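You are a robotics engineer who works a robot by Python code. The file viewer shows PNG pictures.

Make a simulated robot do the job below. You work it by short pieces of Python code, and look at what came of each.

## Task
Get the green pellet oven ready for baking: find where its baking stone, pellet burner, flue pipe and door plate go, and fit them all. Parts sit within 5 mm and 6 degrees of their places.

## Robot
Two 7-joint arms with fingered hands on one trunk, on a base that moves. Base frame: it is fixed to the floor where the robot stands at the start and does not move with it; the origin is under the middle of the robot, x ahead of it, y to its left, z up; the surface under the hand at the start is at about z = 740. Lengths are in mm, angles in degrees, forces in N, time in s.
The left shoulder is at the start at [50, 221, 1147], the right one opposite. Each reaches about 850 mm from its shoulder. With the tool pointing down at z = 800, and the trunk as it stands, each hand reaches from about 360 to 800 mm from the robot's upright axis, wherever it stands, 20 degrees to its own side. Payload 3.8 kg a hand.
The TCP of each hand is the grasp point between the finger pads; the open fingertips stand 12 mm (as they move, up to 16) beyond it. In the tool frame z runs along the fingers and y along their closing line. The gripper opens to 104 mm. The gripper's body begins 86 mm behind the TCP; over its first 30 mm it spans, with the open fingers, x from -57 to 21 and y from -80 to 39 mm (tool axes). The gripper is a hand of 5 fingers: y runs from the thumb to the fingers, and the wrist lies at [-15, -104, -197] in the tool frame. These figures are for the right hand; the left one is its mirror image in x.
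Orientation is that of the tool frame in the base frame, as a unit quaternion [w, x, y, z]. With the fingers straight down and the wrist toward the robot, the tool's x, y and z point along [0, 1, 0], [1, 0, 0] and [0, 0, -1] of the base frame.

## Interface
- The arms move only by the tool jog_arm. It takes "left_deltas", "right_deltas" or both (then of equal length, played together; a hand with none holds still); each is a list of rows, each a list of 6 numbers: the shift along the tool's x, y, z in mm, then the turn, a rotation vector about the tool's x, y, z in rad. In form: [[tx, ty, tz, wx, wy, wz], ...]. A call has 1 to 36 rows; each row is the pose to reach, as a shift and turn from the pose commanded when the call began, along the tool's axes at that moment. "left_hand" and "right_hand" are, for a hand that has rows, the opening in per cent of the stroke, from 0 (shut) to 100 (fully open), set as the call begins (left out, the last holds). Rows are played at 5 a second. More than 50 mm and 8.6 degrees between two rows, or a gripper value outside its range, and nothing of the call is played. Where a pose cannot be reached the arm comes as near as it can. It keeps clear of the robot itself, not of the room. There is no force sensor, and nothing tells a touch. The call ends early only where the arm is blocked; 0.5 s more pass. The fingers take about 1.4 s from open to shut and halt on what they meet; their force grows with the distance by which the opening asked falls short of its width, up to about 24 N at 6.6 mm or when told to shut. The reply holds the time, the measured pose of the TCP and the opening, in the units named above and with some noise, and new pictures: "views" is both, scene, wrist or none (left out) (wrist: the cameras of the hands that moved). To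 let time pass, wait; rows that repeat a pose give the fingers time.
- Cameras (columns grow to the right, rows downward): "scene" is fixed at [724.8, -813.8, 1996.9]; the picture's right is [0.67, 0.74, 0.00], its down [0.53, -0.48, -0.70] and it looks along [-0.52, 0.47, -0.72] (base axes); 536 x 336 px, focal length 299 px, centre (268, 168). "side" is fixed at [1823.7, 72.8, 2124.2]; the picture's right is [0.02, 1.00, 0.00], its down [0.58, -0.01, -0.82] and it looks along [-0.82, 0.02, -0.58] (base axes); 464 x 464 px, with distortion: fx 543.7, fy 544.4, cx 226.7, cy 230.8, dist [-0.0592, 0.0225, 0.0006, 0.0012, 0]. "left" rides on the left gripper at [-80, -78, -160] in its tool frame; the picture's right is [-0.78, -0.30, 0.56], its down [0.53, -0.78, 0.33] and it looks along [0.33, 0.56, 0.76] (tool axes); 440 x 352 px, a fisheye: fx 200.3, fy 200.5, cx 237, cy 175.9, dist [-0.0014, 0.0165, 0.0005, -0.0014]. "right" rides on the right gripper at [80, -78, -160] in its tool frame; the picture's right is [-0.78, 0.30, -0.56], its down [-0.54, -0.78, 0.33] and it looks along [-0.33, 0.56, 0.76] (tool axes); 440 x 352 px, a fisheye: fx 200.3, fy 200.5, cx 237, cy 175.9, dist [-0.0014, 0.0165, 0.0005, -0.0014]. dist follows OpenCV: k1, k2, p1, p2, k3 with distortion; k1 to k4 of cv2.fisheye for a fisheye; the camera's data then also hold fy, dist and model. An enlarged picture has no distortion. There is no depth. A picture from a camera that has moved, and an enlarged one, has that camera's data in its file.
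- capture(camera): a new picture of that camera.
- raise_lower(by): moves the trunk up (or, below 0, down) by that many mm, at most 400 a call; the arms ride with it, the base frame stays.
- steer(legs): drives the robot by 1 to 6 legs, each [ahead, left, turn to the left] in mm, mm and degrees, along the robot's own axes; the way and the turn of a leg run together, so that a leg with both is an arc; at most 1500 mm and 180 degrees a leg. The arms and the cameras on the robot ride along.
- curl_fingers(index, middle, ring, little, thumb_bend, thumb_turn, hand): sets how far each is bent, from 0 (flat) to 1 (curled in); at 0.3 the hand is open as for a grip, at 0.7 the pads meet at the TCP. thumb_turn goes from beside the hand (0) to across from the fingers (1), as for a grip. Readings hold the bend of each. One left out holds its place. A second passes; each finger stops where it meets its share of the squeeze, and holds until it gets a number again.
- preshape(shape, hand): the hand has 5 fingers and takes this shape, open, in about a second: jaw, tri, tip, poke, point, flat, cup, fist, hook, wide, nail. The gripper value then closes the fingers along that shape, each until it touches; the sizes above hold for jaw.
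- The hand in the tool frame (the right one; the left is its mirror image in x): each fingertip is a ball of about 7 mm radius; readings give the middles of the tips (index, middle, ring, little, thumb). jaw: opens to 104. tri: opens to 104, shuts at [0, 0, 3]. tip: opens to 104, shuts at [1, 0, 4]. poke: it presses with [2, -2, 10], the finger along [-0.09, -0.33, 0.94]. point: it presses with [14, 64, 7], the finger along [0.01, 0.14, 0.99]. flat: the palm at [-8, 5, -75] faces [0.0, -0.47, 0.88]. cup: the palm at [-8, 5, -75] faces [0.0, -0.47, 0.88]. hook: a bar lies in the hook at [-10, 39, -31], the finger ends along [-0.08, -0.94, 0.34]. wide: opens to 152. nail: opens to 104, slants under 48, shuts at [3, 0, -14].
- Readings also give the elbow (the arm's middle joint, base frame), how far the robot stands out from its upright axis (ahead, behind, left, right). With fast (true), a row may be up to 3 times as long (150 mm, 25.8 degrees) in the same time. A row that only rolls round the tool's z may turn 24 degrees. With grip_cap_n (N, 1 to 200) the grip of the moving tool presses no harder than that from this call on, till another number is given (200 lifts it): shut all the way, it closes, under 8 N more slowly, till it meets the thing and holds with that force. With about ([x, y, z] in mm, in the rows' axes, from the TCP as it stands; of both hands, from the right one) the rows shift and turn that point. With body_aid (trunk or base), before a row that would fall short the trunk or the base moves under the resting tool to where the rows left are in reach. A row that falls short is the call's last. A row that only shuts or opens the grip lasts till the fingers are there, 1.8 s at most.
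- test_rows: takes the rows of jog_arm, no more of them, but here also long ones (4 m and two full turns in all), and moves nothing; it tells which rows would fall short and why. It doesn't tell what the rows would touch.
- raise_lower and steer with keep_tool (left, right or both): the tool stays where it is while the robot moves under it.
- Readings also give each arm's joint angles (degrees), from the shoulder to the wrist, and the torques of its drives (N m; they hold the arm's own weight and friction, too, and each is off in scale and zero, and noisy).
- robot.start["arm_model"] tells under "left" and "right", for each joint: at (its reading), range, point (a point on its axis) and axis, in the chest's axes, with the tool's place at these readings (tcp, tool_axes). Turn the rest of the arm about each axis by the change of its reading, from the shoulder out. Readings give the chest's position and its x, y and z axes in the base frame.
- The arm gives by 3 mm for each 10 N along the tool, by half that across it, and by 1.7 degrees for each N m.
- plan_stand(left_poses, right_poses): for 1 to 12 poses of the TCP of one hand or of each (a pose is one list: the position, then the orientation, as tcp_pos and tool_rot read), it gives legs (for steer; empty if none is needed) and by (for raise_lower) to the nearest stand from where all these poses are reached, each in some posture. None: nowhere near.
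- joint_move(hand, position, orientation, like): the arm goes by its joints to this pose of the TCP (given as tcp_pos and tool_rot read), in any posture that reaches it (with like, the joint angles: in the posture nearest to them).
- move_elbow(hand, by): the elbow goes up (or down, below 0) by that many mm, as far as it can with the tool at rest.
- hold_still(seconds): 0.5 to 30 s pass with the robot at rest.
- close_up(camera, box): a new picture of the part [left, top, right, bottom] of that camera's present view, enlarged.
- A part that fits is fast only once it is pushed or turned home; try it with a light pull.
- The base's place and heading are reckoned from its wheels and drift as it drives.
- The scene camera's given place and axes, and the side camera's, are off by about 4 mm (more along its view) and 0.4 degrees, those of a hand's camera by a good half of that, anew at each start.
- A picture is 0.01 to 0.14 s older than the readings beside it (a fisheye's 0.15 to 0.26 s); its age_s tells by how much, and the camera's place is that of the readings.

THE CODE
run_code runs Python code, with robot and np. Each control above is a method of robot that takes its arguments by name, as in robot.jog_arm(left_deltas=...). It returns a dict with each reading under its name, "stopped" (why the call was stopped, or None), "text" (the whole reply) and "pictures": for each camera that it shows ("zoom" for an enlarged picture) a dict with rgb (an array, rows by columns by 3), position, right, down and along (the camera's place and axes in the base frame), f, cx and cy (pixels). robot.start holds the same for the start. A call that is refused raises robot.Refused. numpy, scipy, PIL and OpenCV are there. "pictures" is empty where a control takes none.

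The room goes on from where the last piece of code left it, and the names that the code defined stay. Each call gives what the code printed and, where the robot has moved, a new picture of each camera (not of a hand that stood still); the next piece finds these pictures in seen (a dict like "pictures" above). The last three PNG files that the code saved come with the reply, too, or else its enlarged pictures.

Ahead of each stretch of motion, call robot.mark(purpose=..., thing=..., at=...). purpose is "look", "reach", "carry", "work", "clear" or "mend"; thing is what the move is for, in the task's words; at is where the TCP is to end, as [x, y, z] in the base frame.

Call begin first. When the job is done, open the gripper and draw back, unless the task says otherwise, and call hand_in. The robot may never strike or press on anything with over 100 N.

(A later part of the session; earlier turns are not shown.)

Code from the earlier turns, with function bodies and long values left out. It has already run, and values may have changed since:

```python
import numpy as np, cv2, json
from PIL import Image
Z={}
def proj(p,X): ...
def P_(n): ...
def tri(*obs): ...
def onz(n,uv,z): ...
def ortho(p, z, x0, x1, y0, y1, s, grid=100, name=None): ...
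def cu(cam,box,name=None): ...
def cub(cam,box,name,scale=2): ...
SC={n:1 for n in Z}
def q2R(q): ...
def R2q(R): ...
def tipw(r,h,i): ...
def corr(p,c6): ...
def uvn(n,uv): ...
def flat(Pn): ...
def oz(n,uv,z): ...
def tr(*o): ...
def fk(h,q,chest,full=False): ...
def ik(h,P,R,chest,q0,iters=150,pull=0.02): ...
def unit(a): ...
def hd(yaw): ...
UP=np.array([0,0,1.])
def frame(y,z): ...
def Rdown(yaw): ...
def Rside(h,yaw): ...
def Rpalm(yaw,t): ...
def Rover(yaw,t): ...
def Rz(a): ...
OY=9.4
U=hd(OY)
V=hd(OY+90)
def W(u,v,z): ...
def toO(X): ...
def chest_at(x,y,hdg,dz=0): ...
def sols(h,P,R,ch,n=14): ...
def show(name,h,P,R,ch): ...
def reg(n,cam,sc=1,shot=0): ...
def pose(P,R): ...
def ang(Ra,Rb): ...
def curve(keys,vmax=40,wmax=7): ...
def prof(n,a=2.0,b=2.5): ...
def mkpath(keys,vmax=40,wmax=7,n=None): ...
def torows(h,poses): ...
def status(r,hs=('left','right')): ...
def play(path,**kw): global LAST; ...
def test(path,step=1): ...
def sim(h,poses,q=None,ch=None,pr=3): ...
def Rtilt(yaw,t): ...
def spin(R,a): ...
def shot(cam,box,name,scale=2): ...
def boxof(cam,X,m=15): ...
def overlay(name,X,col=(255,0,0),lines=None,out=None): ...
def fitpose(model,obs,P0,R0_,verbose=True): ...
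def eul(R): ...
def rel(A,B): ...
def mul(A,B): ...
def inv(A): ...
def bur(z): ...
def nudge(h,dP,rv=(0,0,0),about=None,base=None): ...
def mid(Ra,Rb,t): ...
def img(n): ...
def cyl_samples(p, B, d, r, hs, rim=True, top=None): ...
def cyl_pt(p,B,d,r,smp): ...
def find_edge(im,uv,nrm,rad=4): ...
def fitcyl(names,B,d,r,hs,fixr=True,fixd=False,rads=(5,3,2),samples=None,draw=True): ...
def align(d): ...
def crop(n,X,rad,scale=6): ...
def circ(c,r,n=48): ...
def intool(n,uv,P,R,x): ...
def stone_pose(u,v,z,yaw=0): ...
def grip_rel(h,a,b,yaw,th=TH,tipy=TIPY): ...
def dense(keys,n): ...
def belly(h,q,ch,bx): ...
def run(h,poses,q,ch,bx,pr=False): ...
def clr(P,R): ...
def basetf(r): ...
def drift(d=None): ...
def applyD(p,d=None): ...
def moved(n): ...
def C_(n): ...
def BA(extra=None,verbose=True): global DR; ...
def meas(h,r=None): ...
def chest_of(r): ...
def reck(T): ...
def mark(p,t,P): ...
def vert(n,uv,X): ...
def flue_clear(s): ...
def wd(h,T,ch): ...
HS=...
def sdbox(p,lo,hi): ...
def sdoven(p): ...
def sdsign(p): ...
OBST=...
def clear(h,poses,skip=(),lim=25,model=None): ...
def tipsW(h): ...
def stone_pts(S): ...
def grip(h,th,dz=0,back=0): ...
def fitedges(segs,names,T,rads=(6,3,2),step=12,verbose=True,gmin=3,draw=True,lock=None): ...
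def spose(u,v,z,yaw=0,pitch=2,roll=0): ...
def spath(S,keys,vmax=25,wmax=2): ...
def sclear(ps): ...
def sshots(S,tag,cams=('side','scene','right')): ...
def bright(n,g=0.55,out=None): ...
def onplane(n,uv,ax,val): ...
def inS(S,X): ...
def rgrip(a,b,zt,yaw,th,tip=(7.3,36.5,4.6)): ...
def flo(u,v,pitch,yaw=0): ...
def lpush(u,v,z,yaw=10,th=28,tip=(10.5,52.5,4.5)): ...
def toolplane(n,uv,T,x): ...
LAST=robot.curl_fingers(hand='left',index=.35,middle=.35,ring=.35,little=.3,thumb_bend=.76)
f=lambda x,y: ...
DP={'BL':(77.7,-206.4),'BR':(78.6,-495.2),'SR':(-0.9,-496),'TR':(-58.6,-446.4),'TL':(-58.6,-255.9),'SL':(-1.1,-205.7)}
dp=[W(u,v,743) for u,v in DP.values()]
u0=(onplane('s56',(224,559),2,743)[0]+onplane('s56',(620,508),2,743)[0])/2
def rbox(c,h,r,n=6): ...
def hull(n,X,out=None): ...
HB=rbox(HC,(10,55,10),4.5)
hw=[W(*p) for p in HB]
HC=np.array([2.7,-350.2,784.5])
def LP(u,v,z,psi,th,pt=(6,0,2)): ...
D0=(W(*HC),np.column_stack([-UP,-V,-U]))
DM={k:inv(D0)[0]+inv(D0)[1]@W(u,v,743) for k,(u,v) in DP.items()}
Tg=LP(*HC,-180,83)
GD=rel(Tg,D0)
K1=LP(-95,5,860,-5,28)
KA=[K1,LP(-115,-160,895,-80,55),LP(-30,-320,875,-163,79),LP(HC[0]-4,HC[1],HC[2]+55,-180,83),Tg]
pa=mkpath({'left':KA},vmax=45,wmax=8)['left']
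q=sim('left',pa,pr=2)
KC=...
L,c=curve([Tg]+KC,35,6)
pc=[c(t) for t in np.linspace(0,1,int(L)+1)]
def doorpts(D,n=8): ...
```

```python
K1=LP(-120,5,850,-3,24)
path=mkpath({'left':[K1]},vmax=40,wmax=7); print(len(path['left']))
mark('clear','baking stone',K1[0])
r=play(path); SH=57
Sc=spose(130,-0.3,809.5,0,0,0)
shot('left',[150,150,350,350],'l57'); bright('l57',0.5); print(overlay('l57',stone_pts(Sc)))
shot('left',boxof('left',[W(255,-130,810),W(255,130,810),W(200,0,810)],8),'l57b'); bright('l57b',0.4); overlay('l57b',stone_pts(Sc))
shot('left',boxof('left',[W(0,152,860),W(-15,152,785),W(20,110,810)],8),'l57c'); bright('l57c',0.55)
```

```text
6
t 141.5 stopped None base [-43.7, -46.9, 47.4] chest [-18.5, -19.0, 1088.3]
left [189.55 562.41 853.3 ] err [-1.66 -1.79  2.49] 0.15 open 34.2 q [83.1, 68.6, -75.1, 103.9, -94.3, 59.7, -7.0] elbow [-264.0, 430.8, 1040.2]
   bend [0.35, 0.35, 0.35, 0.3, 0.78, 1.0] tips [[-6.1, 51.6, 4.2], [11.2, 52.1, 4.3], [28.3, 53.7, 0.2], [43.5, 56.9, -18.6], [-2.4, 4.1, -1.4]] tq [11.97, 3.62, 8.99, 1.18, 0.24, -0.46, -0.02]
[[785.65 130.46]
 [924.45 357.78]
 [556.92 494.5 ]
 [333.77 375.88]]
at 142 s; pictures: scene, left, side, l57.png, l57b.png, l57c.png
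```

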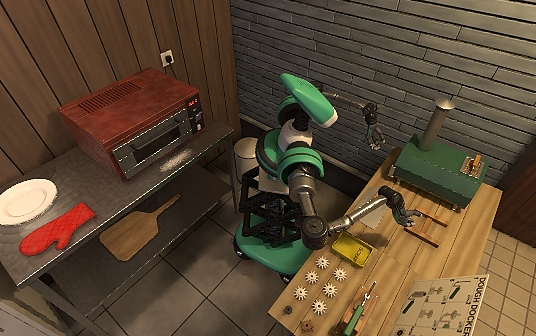

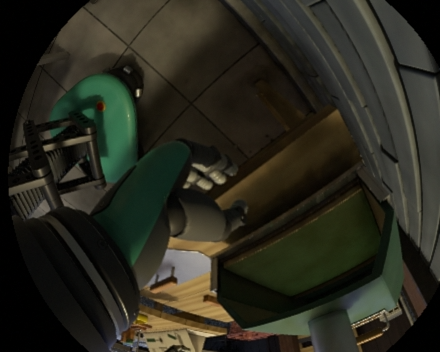

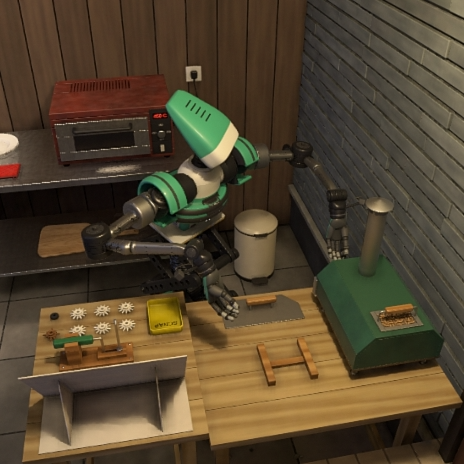

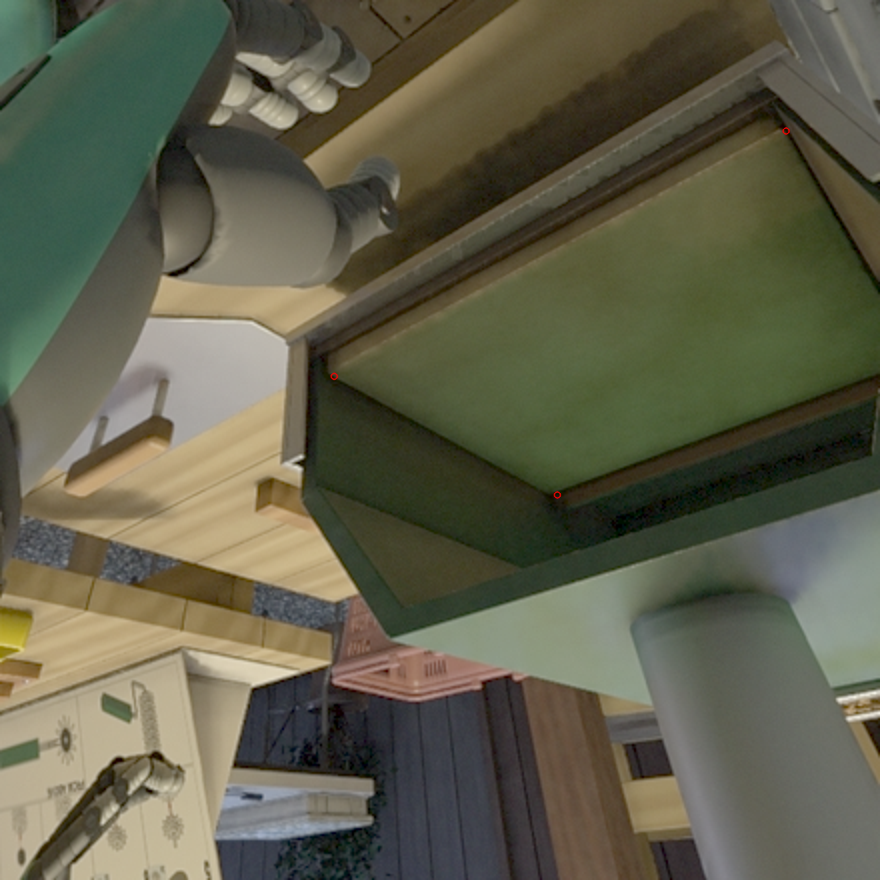

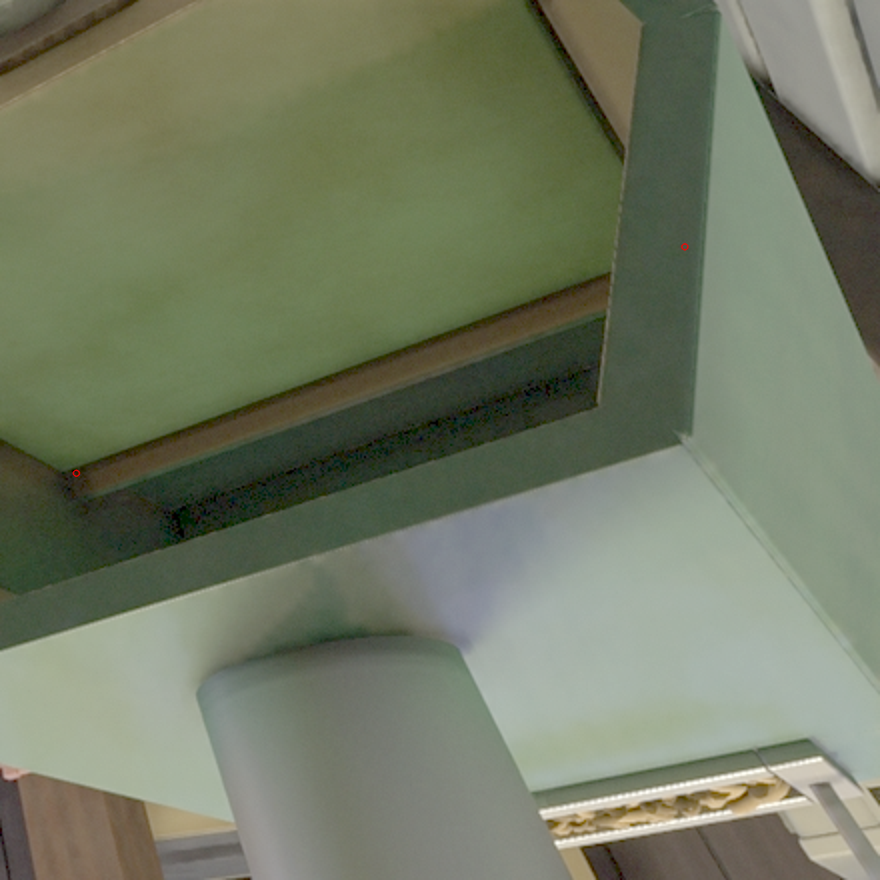

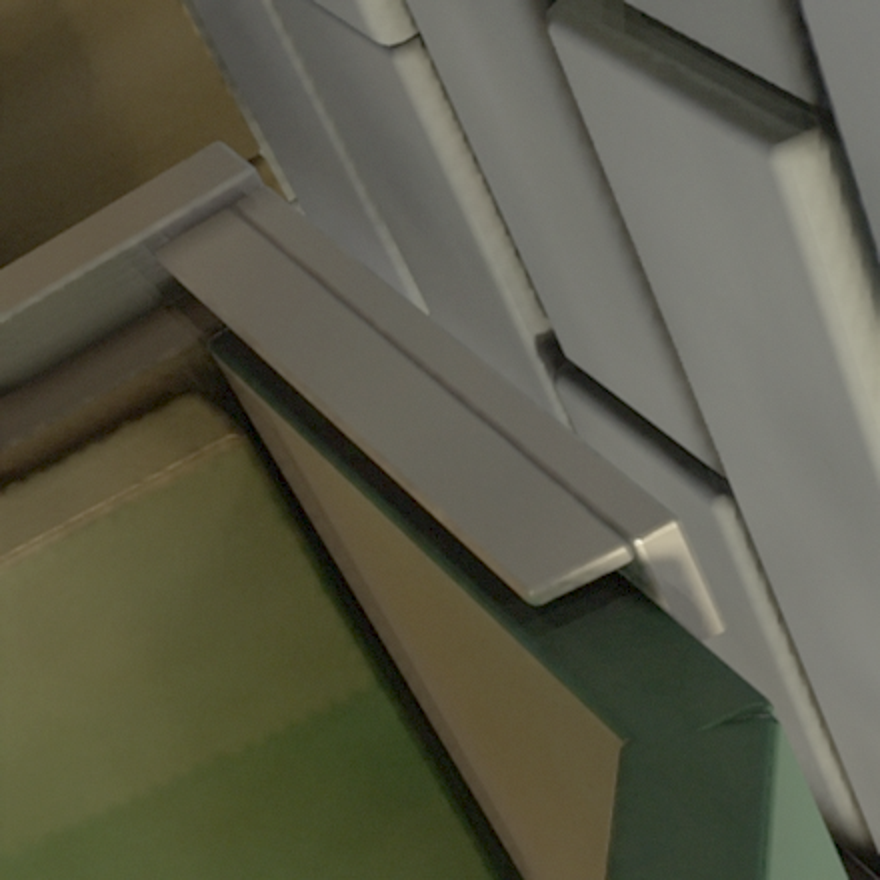

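```python
print('far edge',[onplane('l57b',p,2,809.5) for p in ((68,472),(340,370),(608,273))])
KA=[LP(-125,-130,885,-70,52),LP(-35,-315,872,-160,78),LP(HC[0]-5,HC[1],HC[2]+50,-180,83)]
path=mkpath({'left':KA},vmax=45,wmax=8); print(len(path['left']))
HJ=HS+[('ftip',11,42,4,7),('tt',0,-42,3,8)]
clear('left',path['left'],lim=45,model=HJ); test(path); test({'left':path['left']+[Tg]})
```

```text
far edge [array([ 250.87, -133.81,  809.5 ]), array([250.53,  -0.79, 809.5 ]), array([253.06, 104.65, 809.5 ])]
26
left {'handle': (31.2, 'tip', 25)}
every row is in reach
left fingertips at the last pose, as now bent (base frame): [[417.0, 229.0, 827.0], [414.0, 246.0, 827.0], [412.0, 263.0, 831.0], [416.0, 278.0, 849.0], [370.0, 224.0, 838.0]]
every row is in reach
left fingertips at the last pose, as now bent (base frame): [[422.0, 230.0, 777.0], [419.0, 246.0, 777.0], [417.0, 263.0, 781.0], [421.0, 279.0, 800.0], [375.0, 224.0, 788.0]]
at 142 s; pictures: scene, side
```

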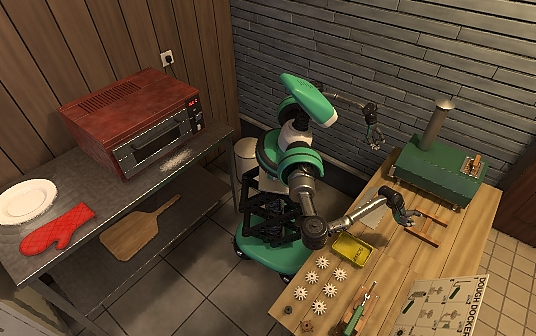

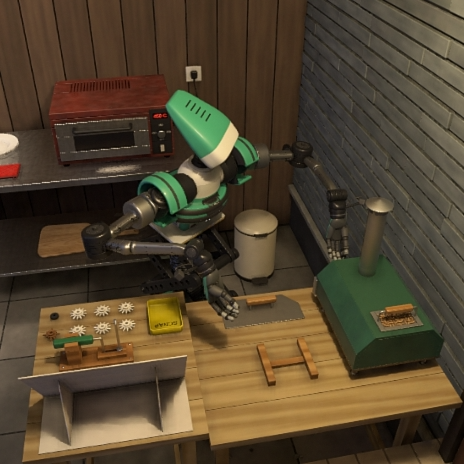

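```python
mark('reach','door plate',Tg[0])
r=play(path,left_hand=52); SH=58; print(LAST['left_shape'])
shot('left',[140,70,340,270],'l58'); bright('l58',0.7); hw=[W(*p) for p in rbox(HC,(10,55,10),4.5)]; hull('l58',hw); overlay('l58',dp+list(tipsW('left')))
shot('side',[228,260,298,330],'s58'); hull('s58',hw); overlay('s58',list(tipsW('left')))
shot('left',boxof('left',[W(0,-152,860),W(-15,-152,785),W(20,-110,810)],12),'l58b'); bright('l58b',0.55)
```

```text
t 147.0 stopped None base [-43.7, -46.9, 47.4] chest [-18.9, -17.6, 1085.6]
left [367.78 220.17 838.6 ] err [-1.26 -1.18  2.11] 0.11 open 54.1 q [99.6, 14.4, -91.7, 99.6, -116.9, 68.6, -127.4] elbow [5.1, 402.8, 1061.2]
   bend [0.49, 0.49, 0.49, 0.49, 0.49, 1.0] tips [[-5.6, 34.5, 3.9], [11.2, 34.0, 3.9], [28.4, 35.0, 0.1], [41.0, 36.4, -12.7], [0.5, -35.1, 2.5]] tq [13.62, 0.64, 8.78, 0.73, -0.43, -0.52, 0.06]
jaw
at 147 s; pictures: scene, left, side, l58.png, s58.png, l58b.png
```

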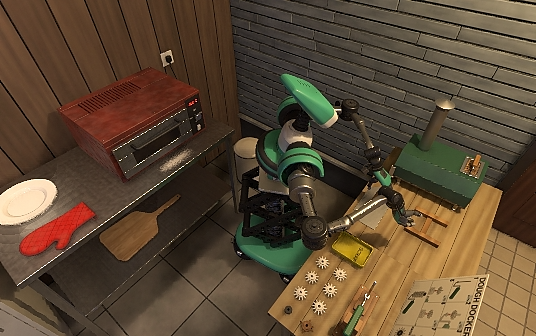

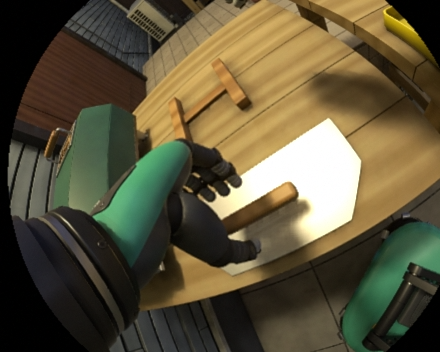

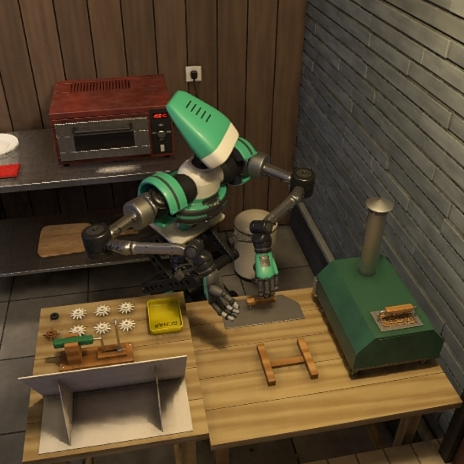

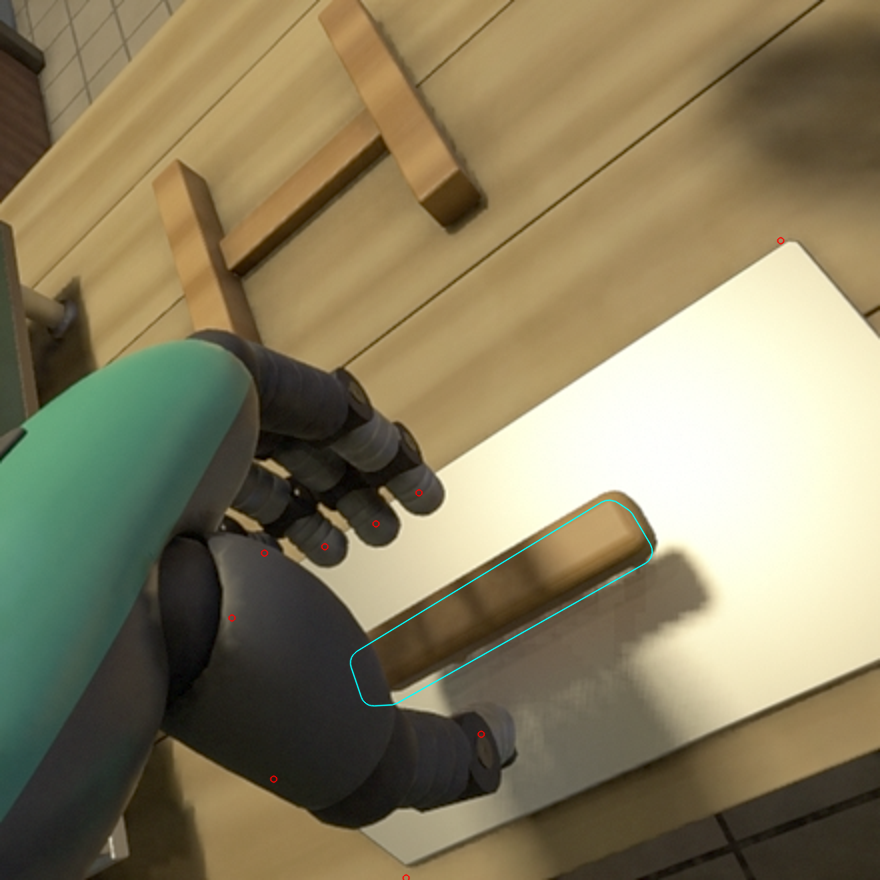

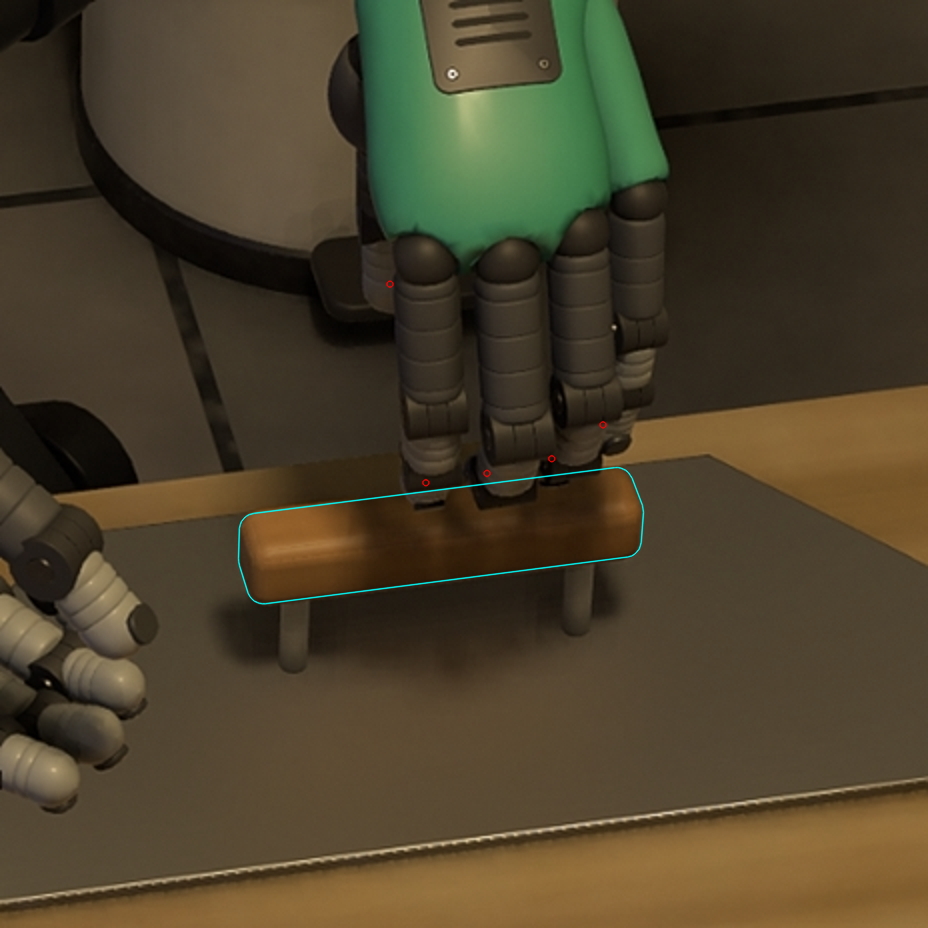

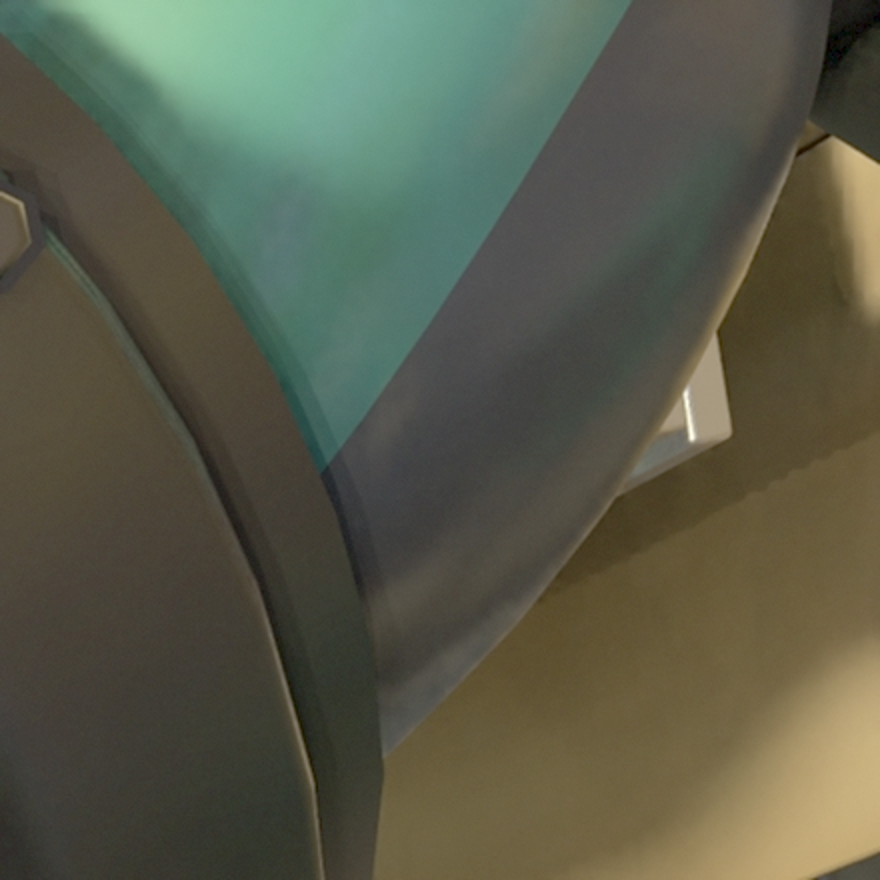

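```python
shot('left',[220,110,400,290],'l58c'); bright('l58c',1.4); print(overlay('l58c',dp)); hull('l58c',hw)
```

```text
[[-113.63  438.15]
 [ 392.68   90.09]
 [ 534.19  245.42]
 [ 501.68  470.92]
 [  47.07  678.11]
 [ -75.1   586.86]]
at 147 s; pictures: l58c.png
```

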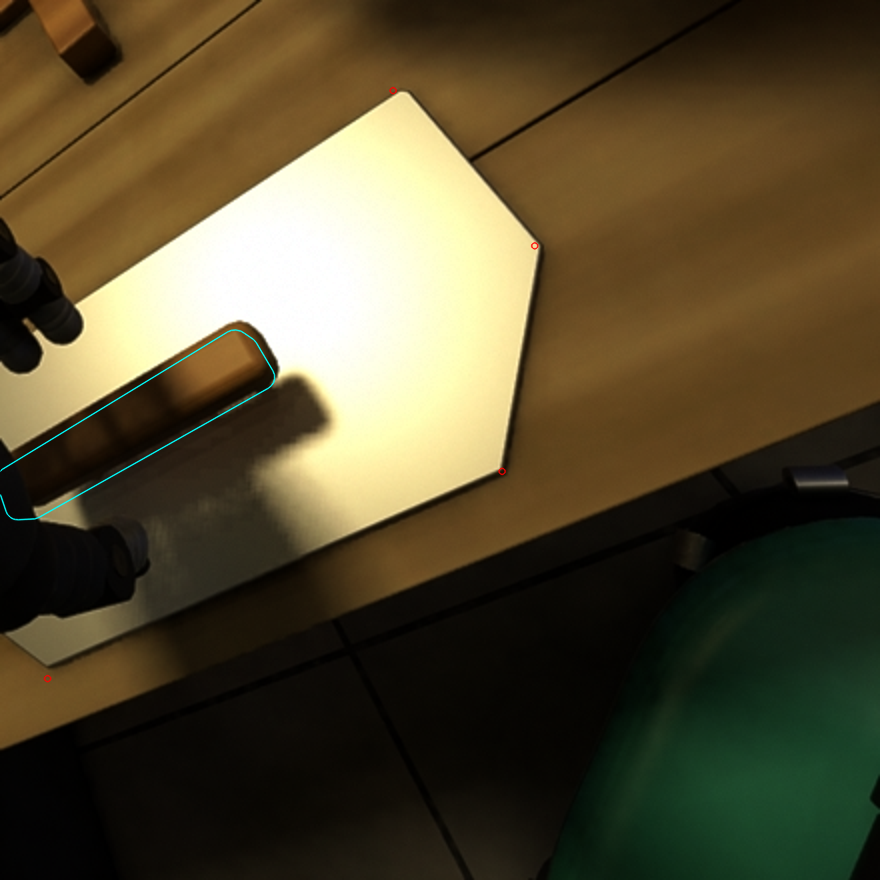

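```python
ob={'BR':(404,88),'SR':(540,245),'TR':(502,469),'TL':(50,665)}
for k,uv in ob.items(): print(k,onplane('l58c',uv,2,743).round(1),DP[k])
for z in (741,743,745): print(z,[onplane('l58c',uv,2,z).round(1)[:2].tolist() for uv in ob.values()])
print(toO(C_('l58c')['position']))
for k,uv in {'BL':(875,584),'BR':(75,690),'SL':(813,435),'TL':(639,347)}.items(): print(k,onplane('s56b',uv,2,743).round(1))
for k,uv in {'BR':(106,249),'SR':(478,224),'TR':(662,410)}.items(): print(k,onplane('r56',uv,2,743).round(1)) if 0 else 0
```

```text
BR [  76.5 -498.6  743. ] (78.6, -495.2)
SR [  -1.7 -497.4  743. ] (-0.9, -496)
TR [ -58.1 -446.8  743. ] (-58.6, -446.4)
TL [ -54.6 -259.3  743. ] (-58.6, -255.9)
741 [[77.6, -499.1], [-1.3, -497.8], [-58.1, -446.9], [-54.5, -258.0]]
743 [[76.5, -498.6], [-1.7, -497.4], [-58.1, -446.8], [-54.6, -259.3]]
745 [[75.5, -498.1], [-2.2, -496.9], [-58.2, -446.7], [-54.7, -260.7]]
[ -62.34 -437.57 1005.14]
BL [  77.5 -206.   743. ]
BR [  76.7 -495.2  743. ]
SL [  -0.7 -205.4  743. ]
TL [ -58.8 -255.6  743. ]
at 147 s; pictures: none, as the robot has not moved
```

```python
Tg=LP(4.8,-351.5,782.3,-180.5,83)
path=mkpath({'left':[Tg]},vmax=22); print(len(path['left']))
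mark('reach','door plate',Tg[0])
r=play(path); print([toO(t).round(1).tolist() for t in tipsW('left')]); SH=59
shot('left',[190,125,300,235],'l59'); bright('l59',0.7); hull('l59',[W(*p) for p in rbox(HC+[1.5,-2,0],(10,55,10),4.5)]); overlay('l59',list(tipsW('left')))
shot('side',[238,280,288,330],'s59'); hull('s59',hw); overlay('s59',list(tipsW('left')))
shot('right',[335,150,375,190],'r59'); bright('r59',0.7)
```

```text
5
t 148.3 stopped None base [-43.7, -46.9, 47.4] chest [-18.9, -17.5, 1085.6]
left [375.37 219.19 784.4 ] err [-0.84 -2.03  0.11] 0.46 open 54.1 q [95.2, 12.6, -95.7, 95.7, -121.6, 63.7, -127.3] elbow [12.1, 396.7, 1033.7]
   bend [0.49, 0.49, 0.49, 0.49, 0.49, 1.0] tips [[-5.6, 34.5, 3.9], [11.2, 34.0, 3.9], [28.4, 35.0, 0.1], [41.0, 36.4, -12.7], [0.5, -35.1, 2.5]] tq [14.24, -0.15, 8.82, 1.49, -0.45, -0.47, 0.07]
[[37.5, -365.1, 776.1], [37.1, -348.3, 776.2], [38.7, -331.1, 779.7], [41.7, -318.5, 792.2], [-31.3, -358.7, 786.4]]
at 148 s; pictures: scene, left, side, l59.png, s59.png, r59.png
```

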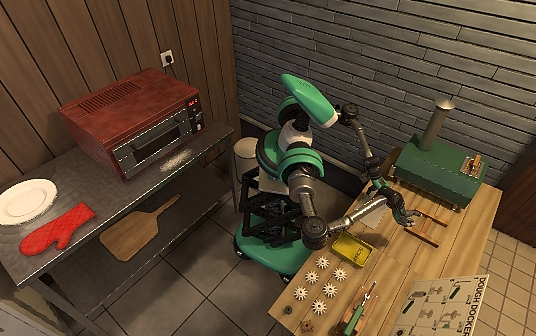

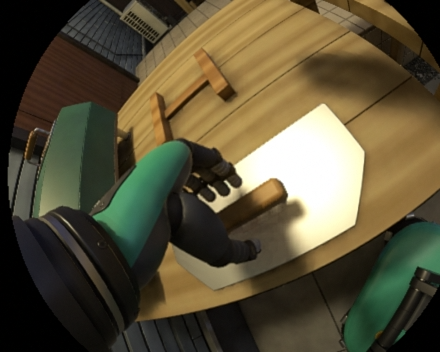

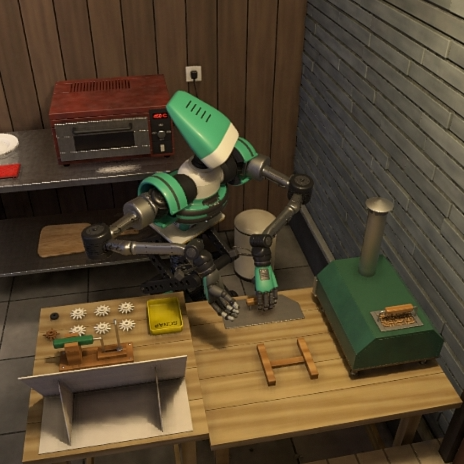

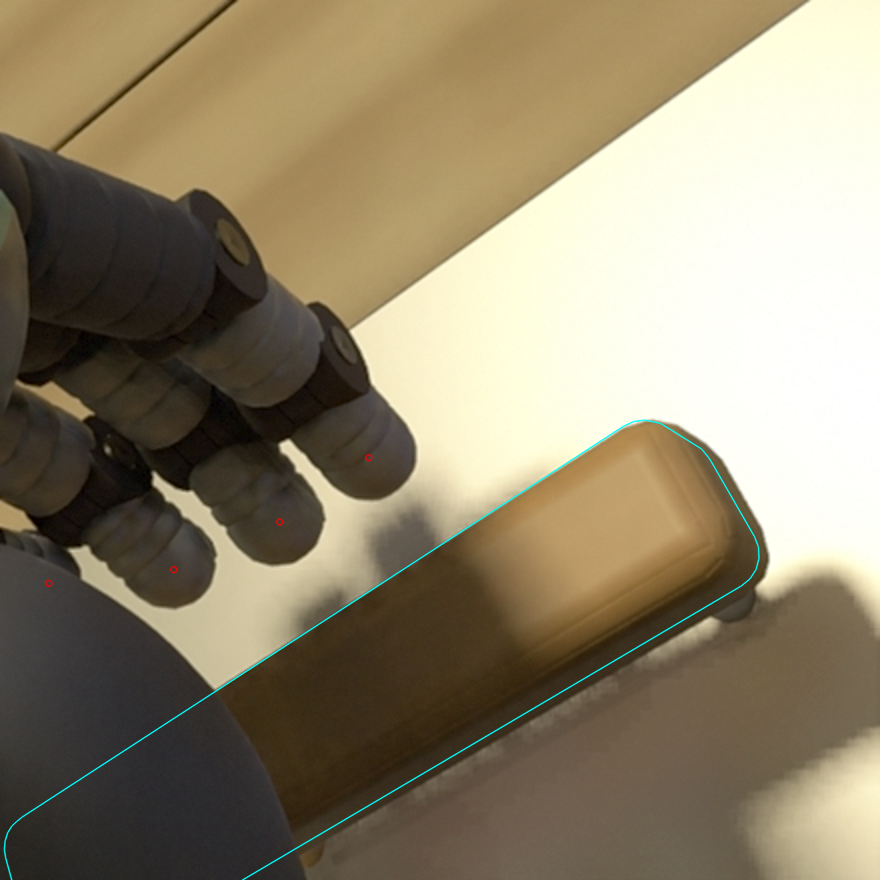

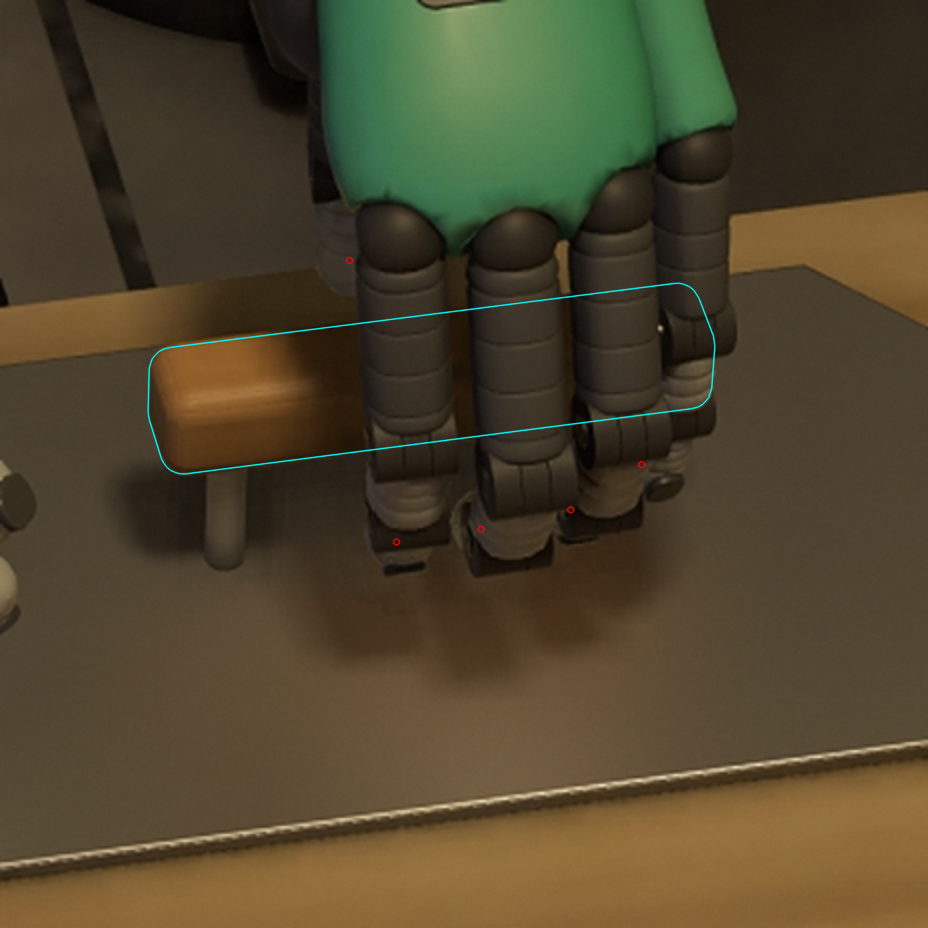

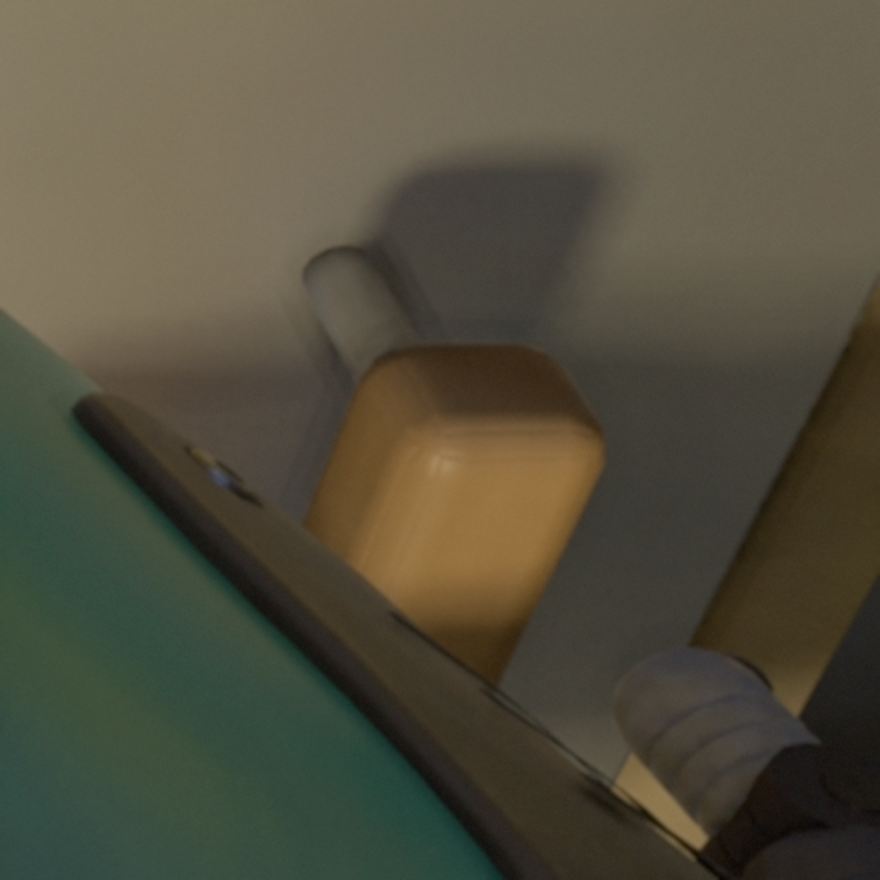

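```python
Tg=LP(4.8,-351.0,783.8,-180.5,83)
tq0=np.array(LAST['left_joint torques'])
r=play({'left':[Tg]*6},left_hand=0); print([toO(t).round(1).tolist() for t in tipsW('left')]); SH=60
shot('left',[190,125,300,235],'l60'); bright('l60',0.7); hull('l60',[W(*p) for p in rbox(HC+[1.5,-2,0],(10,55,10),4.5)]); overlay('l60',list(tipsW('left')))
shot('side',[218,260,310,352],'s60'); hull('s60',hw); overlay('s60',list(tipsW('left'))+dp)
shot('right',[335,150,375,190],'r60'); bright('r60',0.7)
```

```text
t 150.0 stopped None base [-43.7, -46.9, 47.4] chest [-18.8, -17.5, 1085.6]
left [375.5  221.39 787.6 ] err [-0.63 -0.32  1.81] 0.19 open 20.4 q [95.4, 12.7, -95.5, 95.8, -121.4, 63.8, -127.4] elbow [11.2, 398.2, 1038.2]
   bend [0.63, 0.62, 0.64, 0.64, 0.62, 1.0] tips [[-6.2, 15.9, 4.0], [11.0, 16.8, 3.2], [28.3, 14.0, 0.8], [42.2, 16.7, -11.2], [0.6, -18.4, 2.8]] tq [13.65, -0.39, 8.0, 1.38, 0.0, -0.15, 0.0]
[[19.6, -363.5, 781.7], [20.7, -346.3, 782.3], [18.3, -329.0, 785.0], [22.6, -315.1, 796.6], [-14.3, -356.5, 787.1]]
at 150 s; pictures: scene, left, side, l60.png, s60.png, r60.png
```

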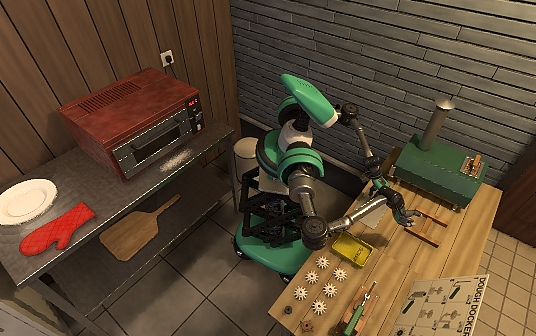

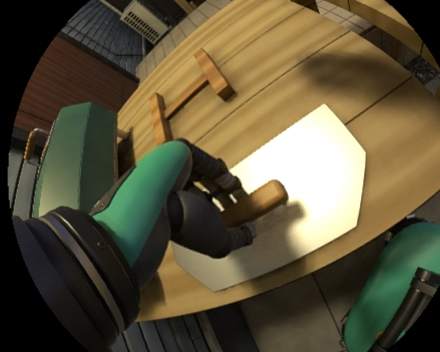

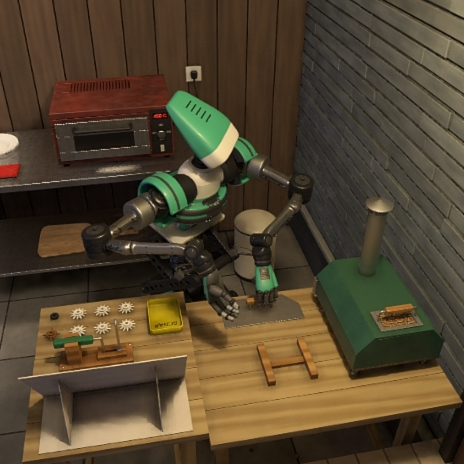

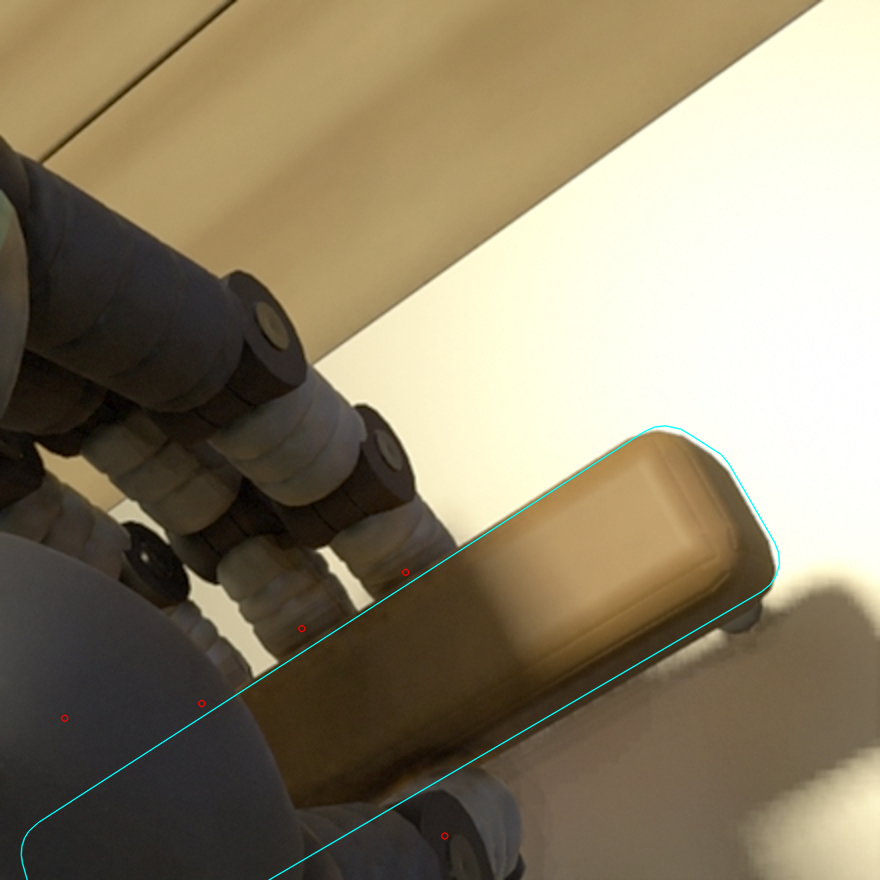

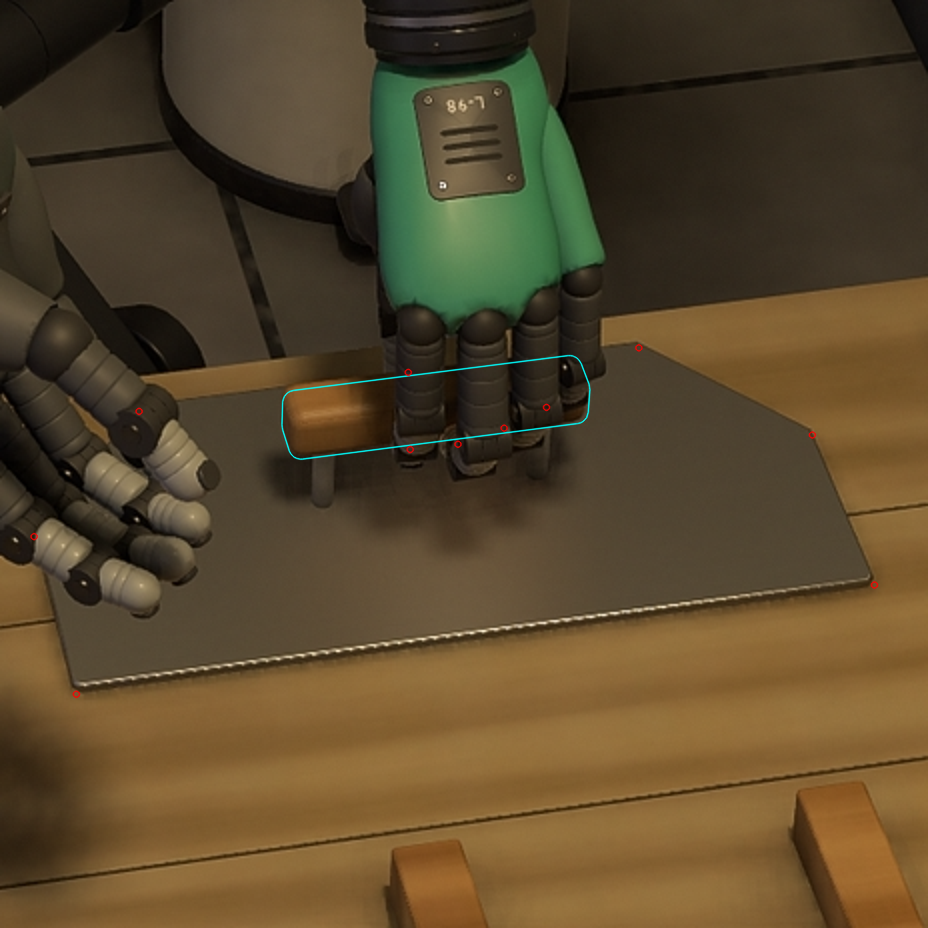

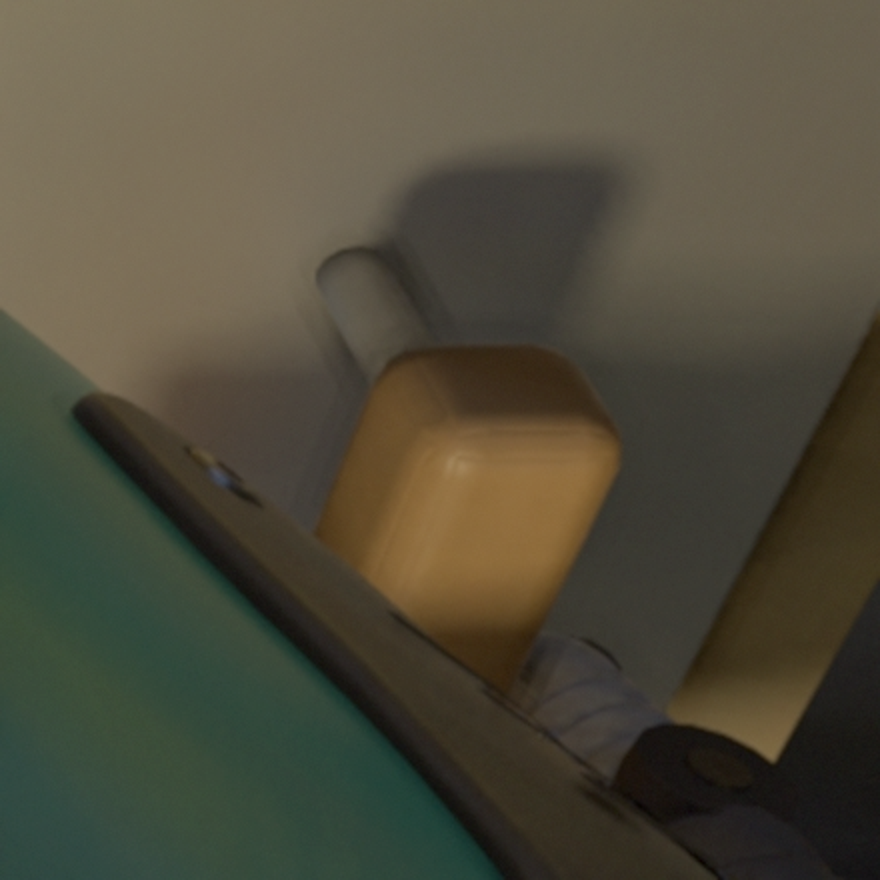

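```python
tq0=np.array(LAST['left_joint torques'])
Dn=(D0[0]-1.5*U,D0[1]); GD=rel(meas('left'),Dn)
T1=LP(-2,-351.0,815,-179,83)
mark('carry','door plate',LP(-46,-1,866,0,-7)[0])
r=play(mkpath({'left':[T1]},vmax=12),grip_cap_n=200); SH=61
D=mul(meas('left'),GD); dc=lambda D:[D[0]+D[1]@DM[k] for k in DM]
print('dtq',np.array(LAST['left_joint torques'])-tq0)
P,R,pts,axs=fk('left',LAST['left_joint angles'],chest_of(LAST),True); com=D[0]+D[1]@np.array([39,0,-10.])
print('per kg',[round(float(np.cross((com-p)/1000,[0,0,9.81])@a),2) for p,a in zip(pts,axs)])
shot('side',[218,250,310,342],'s61'); overlay('s61',dc(D))
shot('left',[200,90,400,290],'l61'); bright('l61',1.2); overlay('l61',dc(D))
shot('right',[315,105,395,185],'r61'); bright('r61',0.7); overlay('r61',dc(D))
```

```text
t 151.5 stopped None base [-43.7, -46.9, 47.4] chest [-18.6, -17.3, 1085.6]
left [369.99 220.34 817.5 ] err [ 0.41 -0.28  0.51] 0.36 open 15.1 q [98.1, 13.8, -93.3, 98.8, -119.0, 67.3, -125.8] elbow [7.1, 401.0, 1048.9]
   bend [0.63, 0.64, 0.66, 0.7, 0.62, 1.0] tips [[-5.1, 15.6, 5.0], [10.6, 15.3, 3.1], [27.0, 13.4, 1.2], [41.8, 10.7, -13.3], [-2.3, -16.4, 2.0]] tq [16.09, -0.07, 11.12, 0.96, -0.6, -0.58, 0.1]
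dtq [ 2.44  0.32  3.12 -0.42 -0.6  -0.43  0.1 ]
per kg [4.02, -0.28, 4.2, 0.3, -0.58, -0.56, 0.04]
at 151 s; pictures: scene, left, side, s61.png, l61.png, r61.png
```

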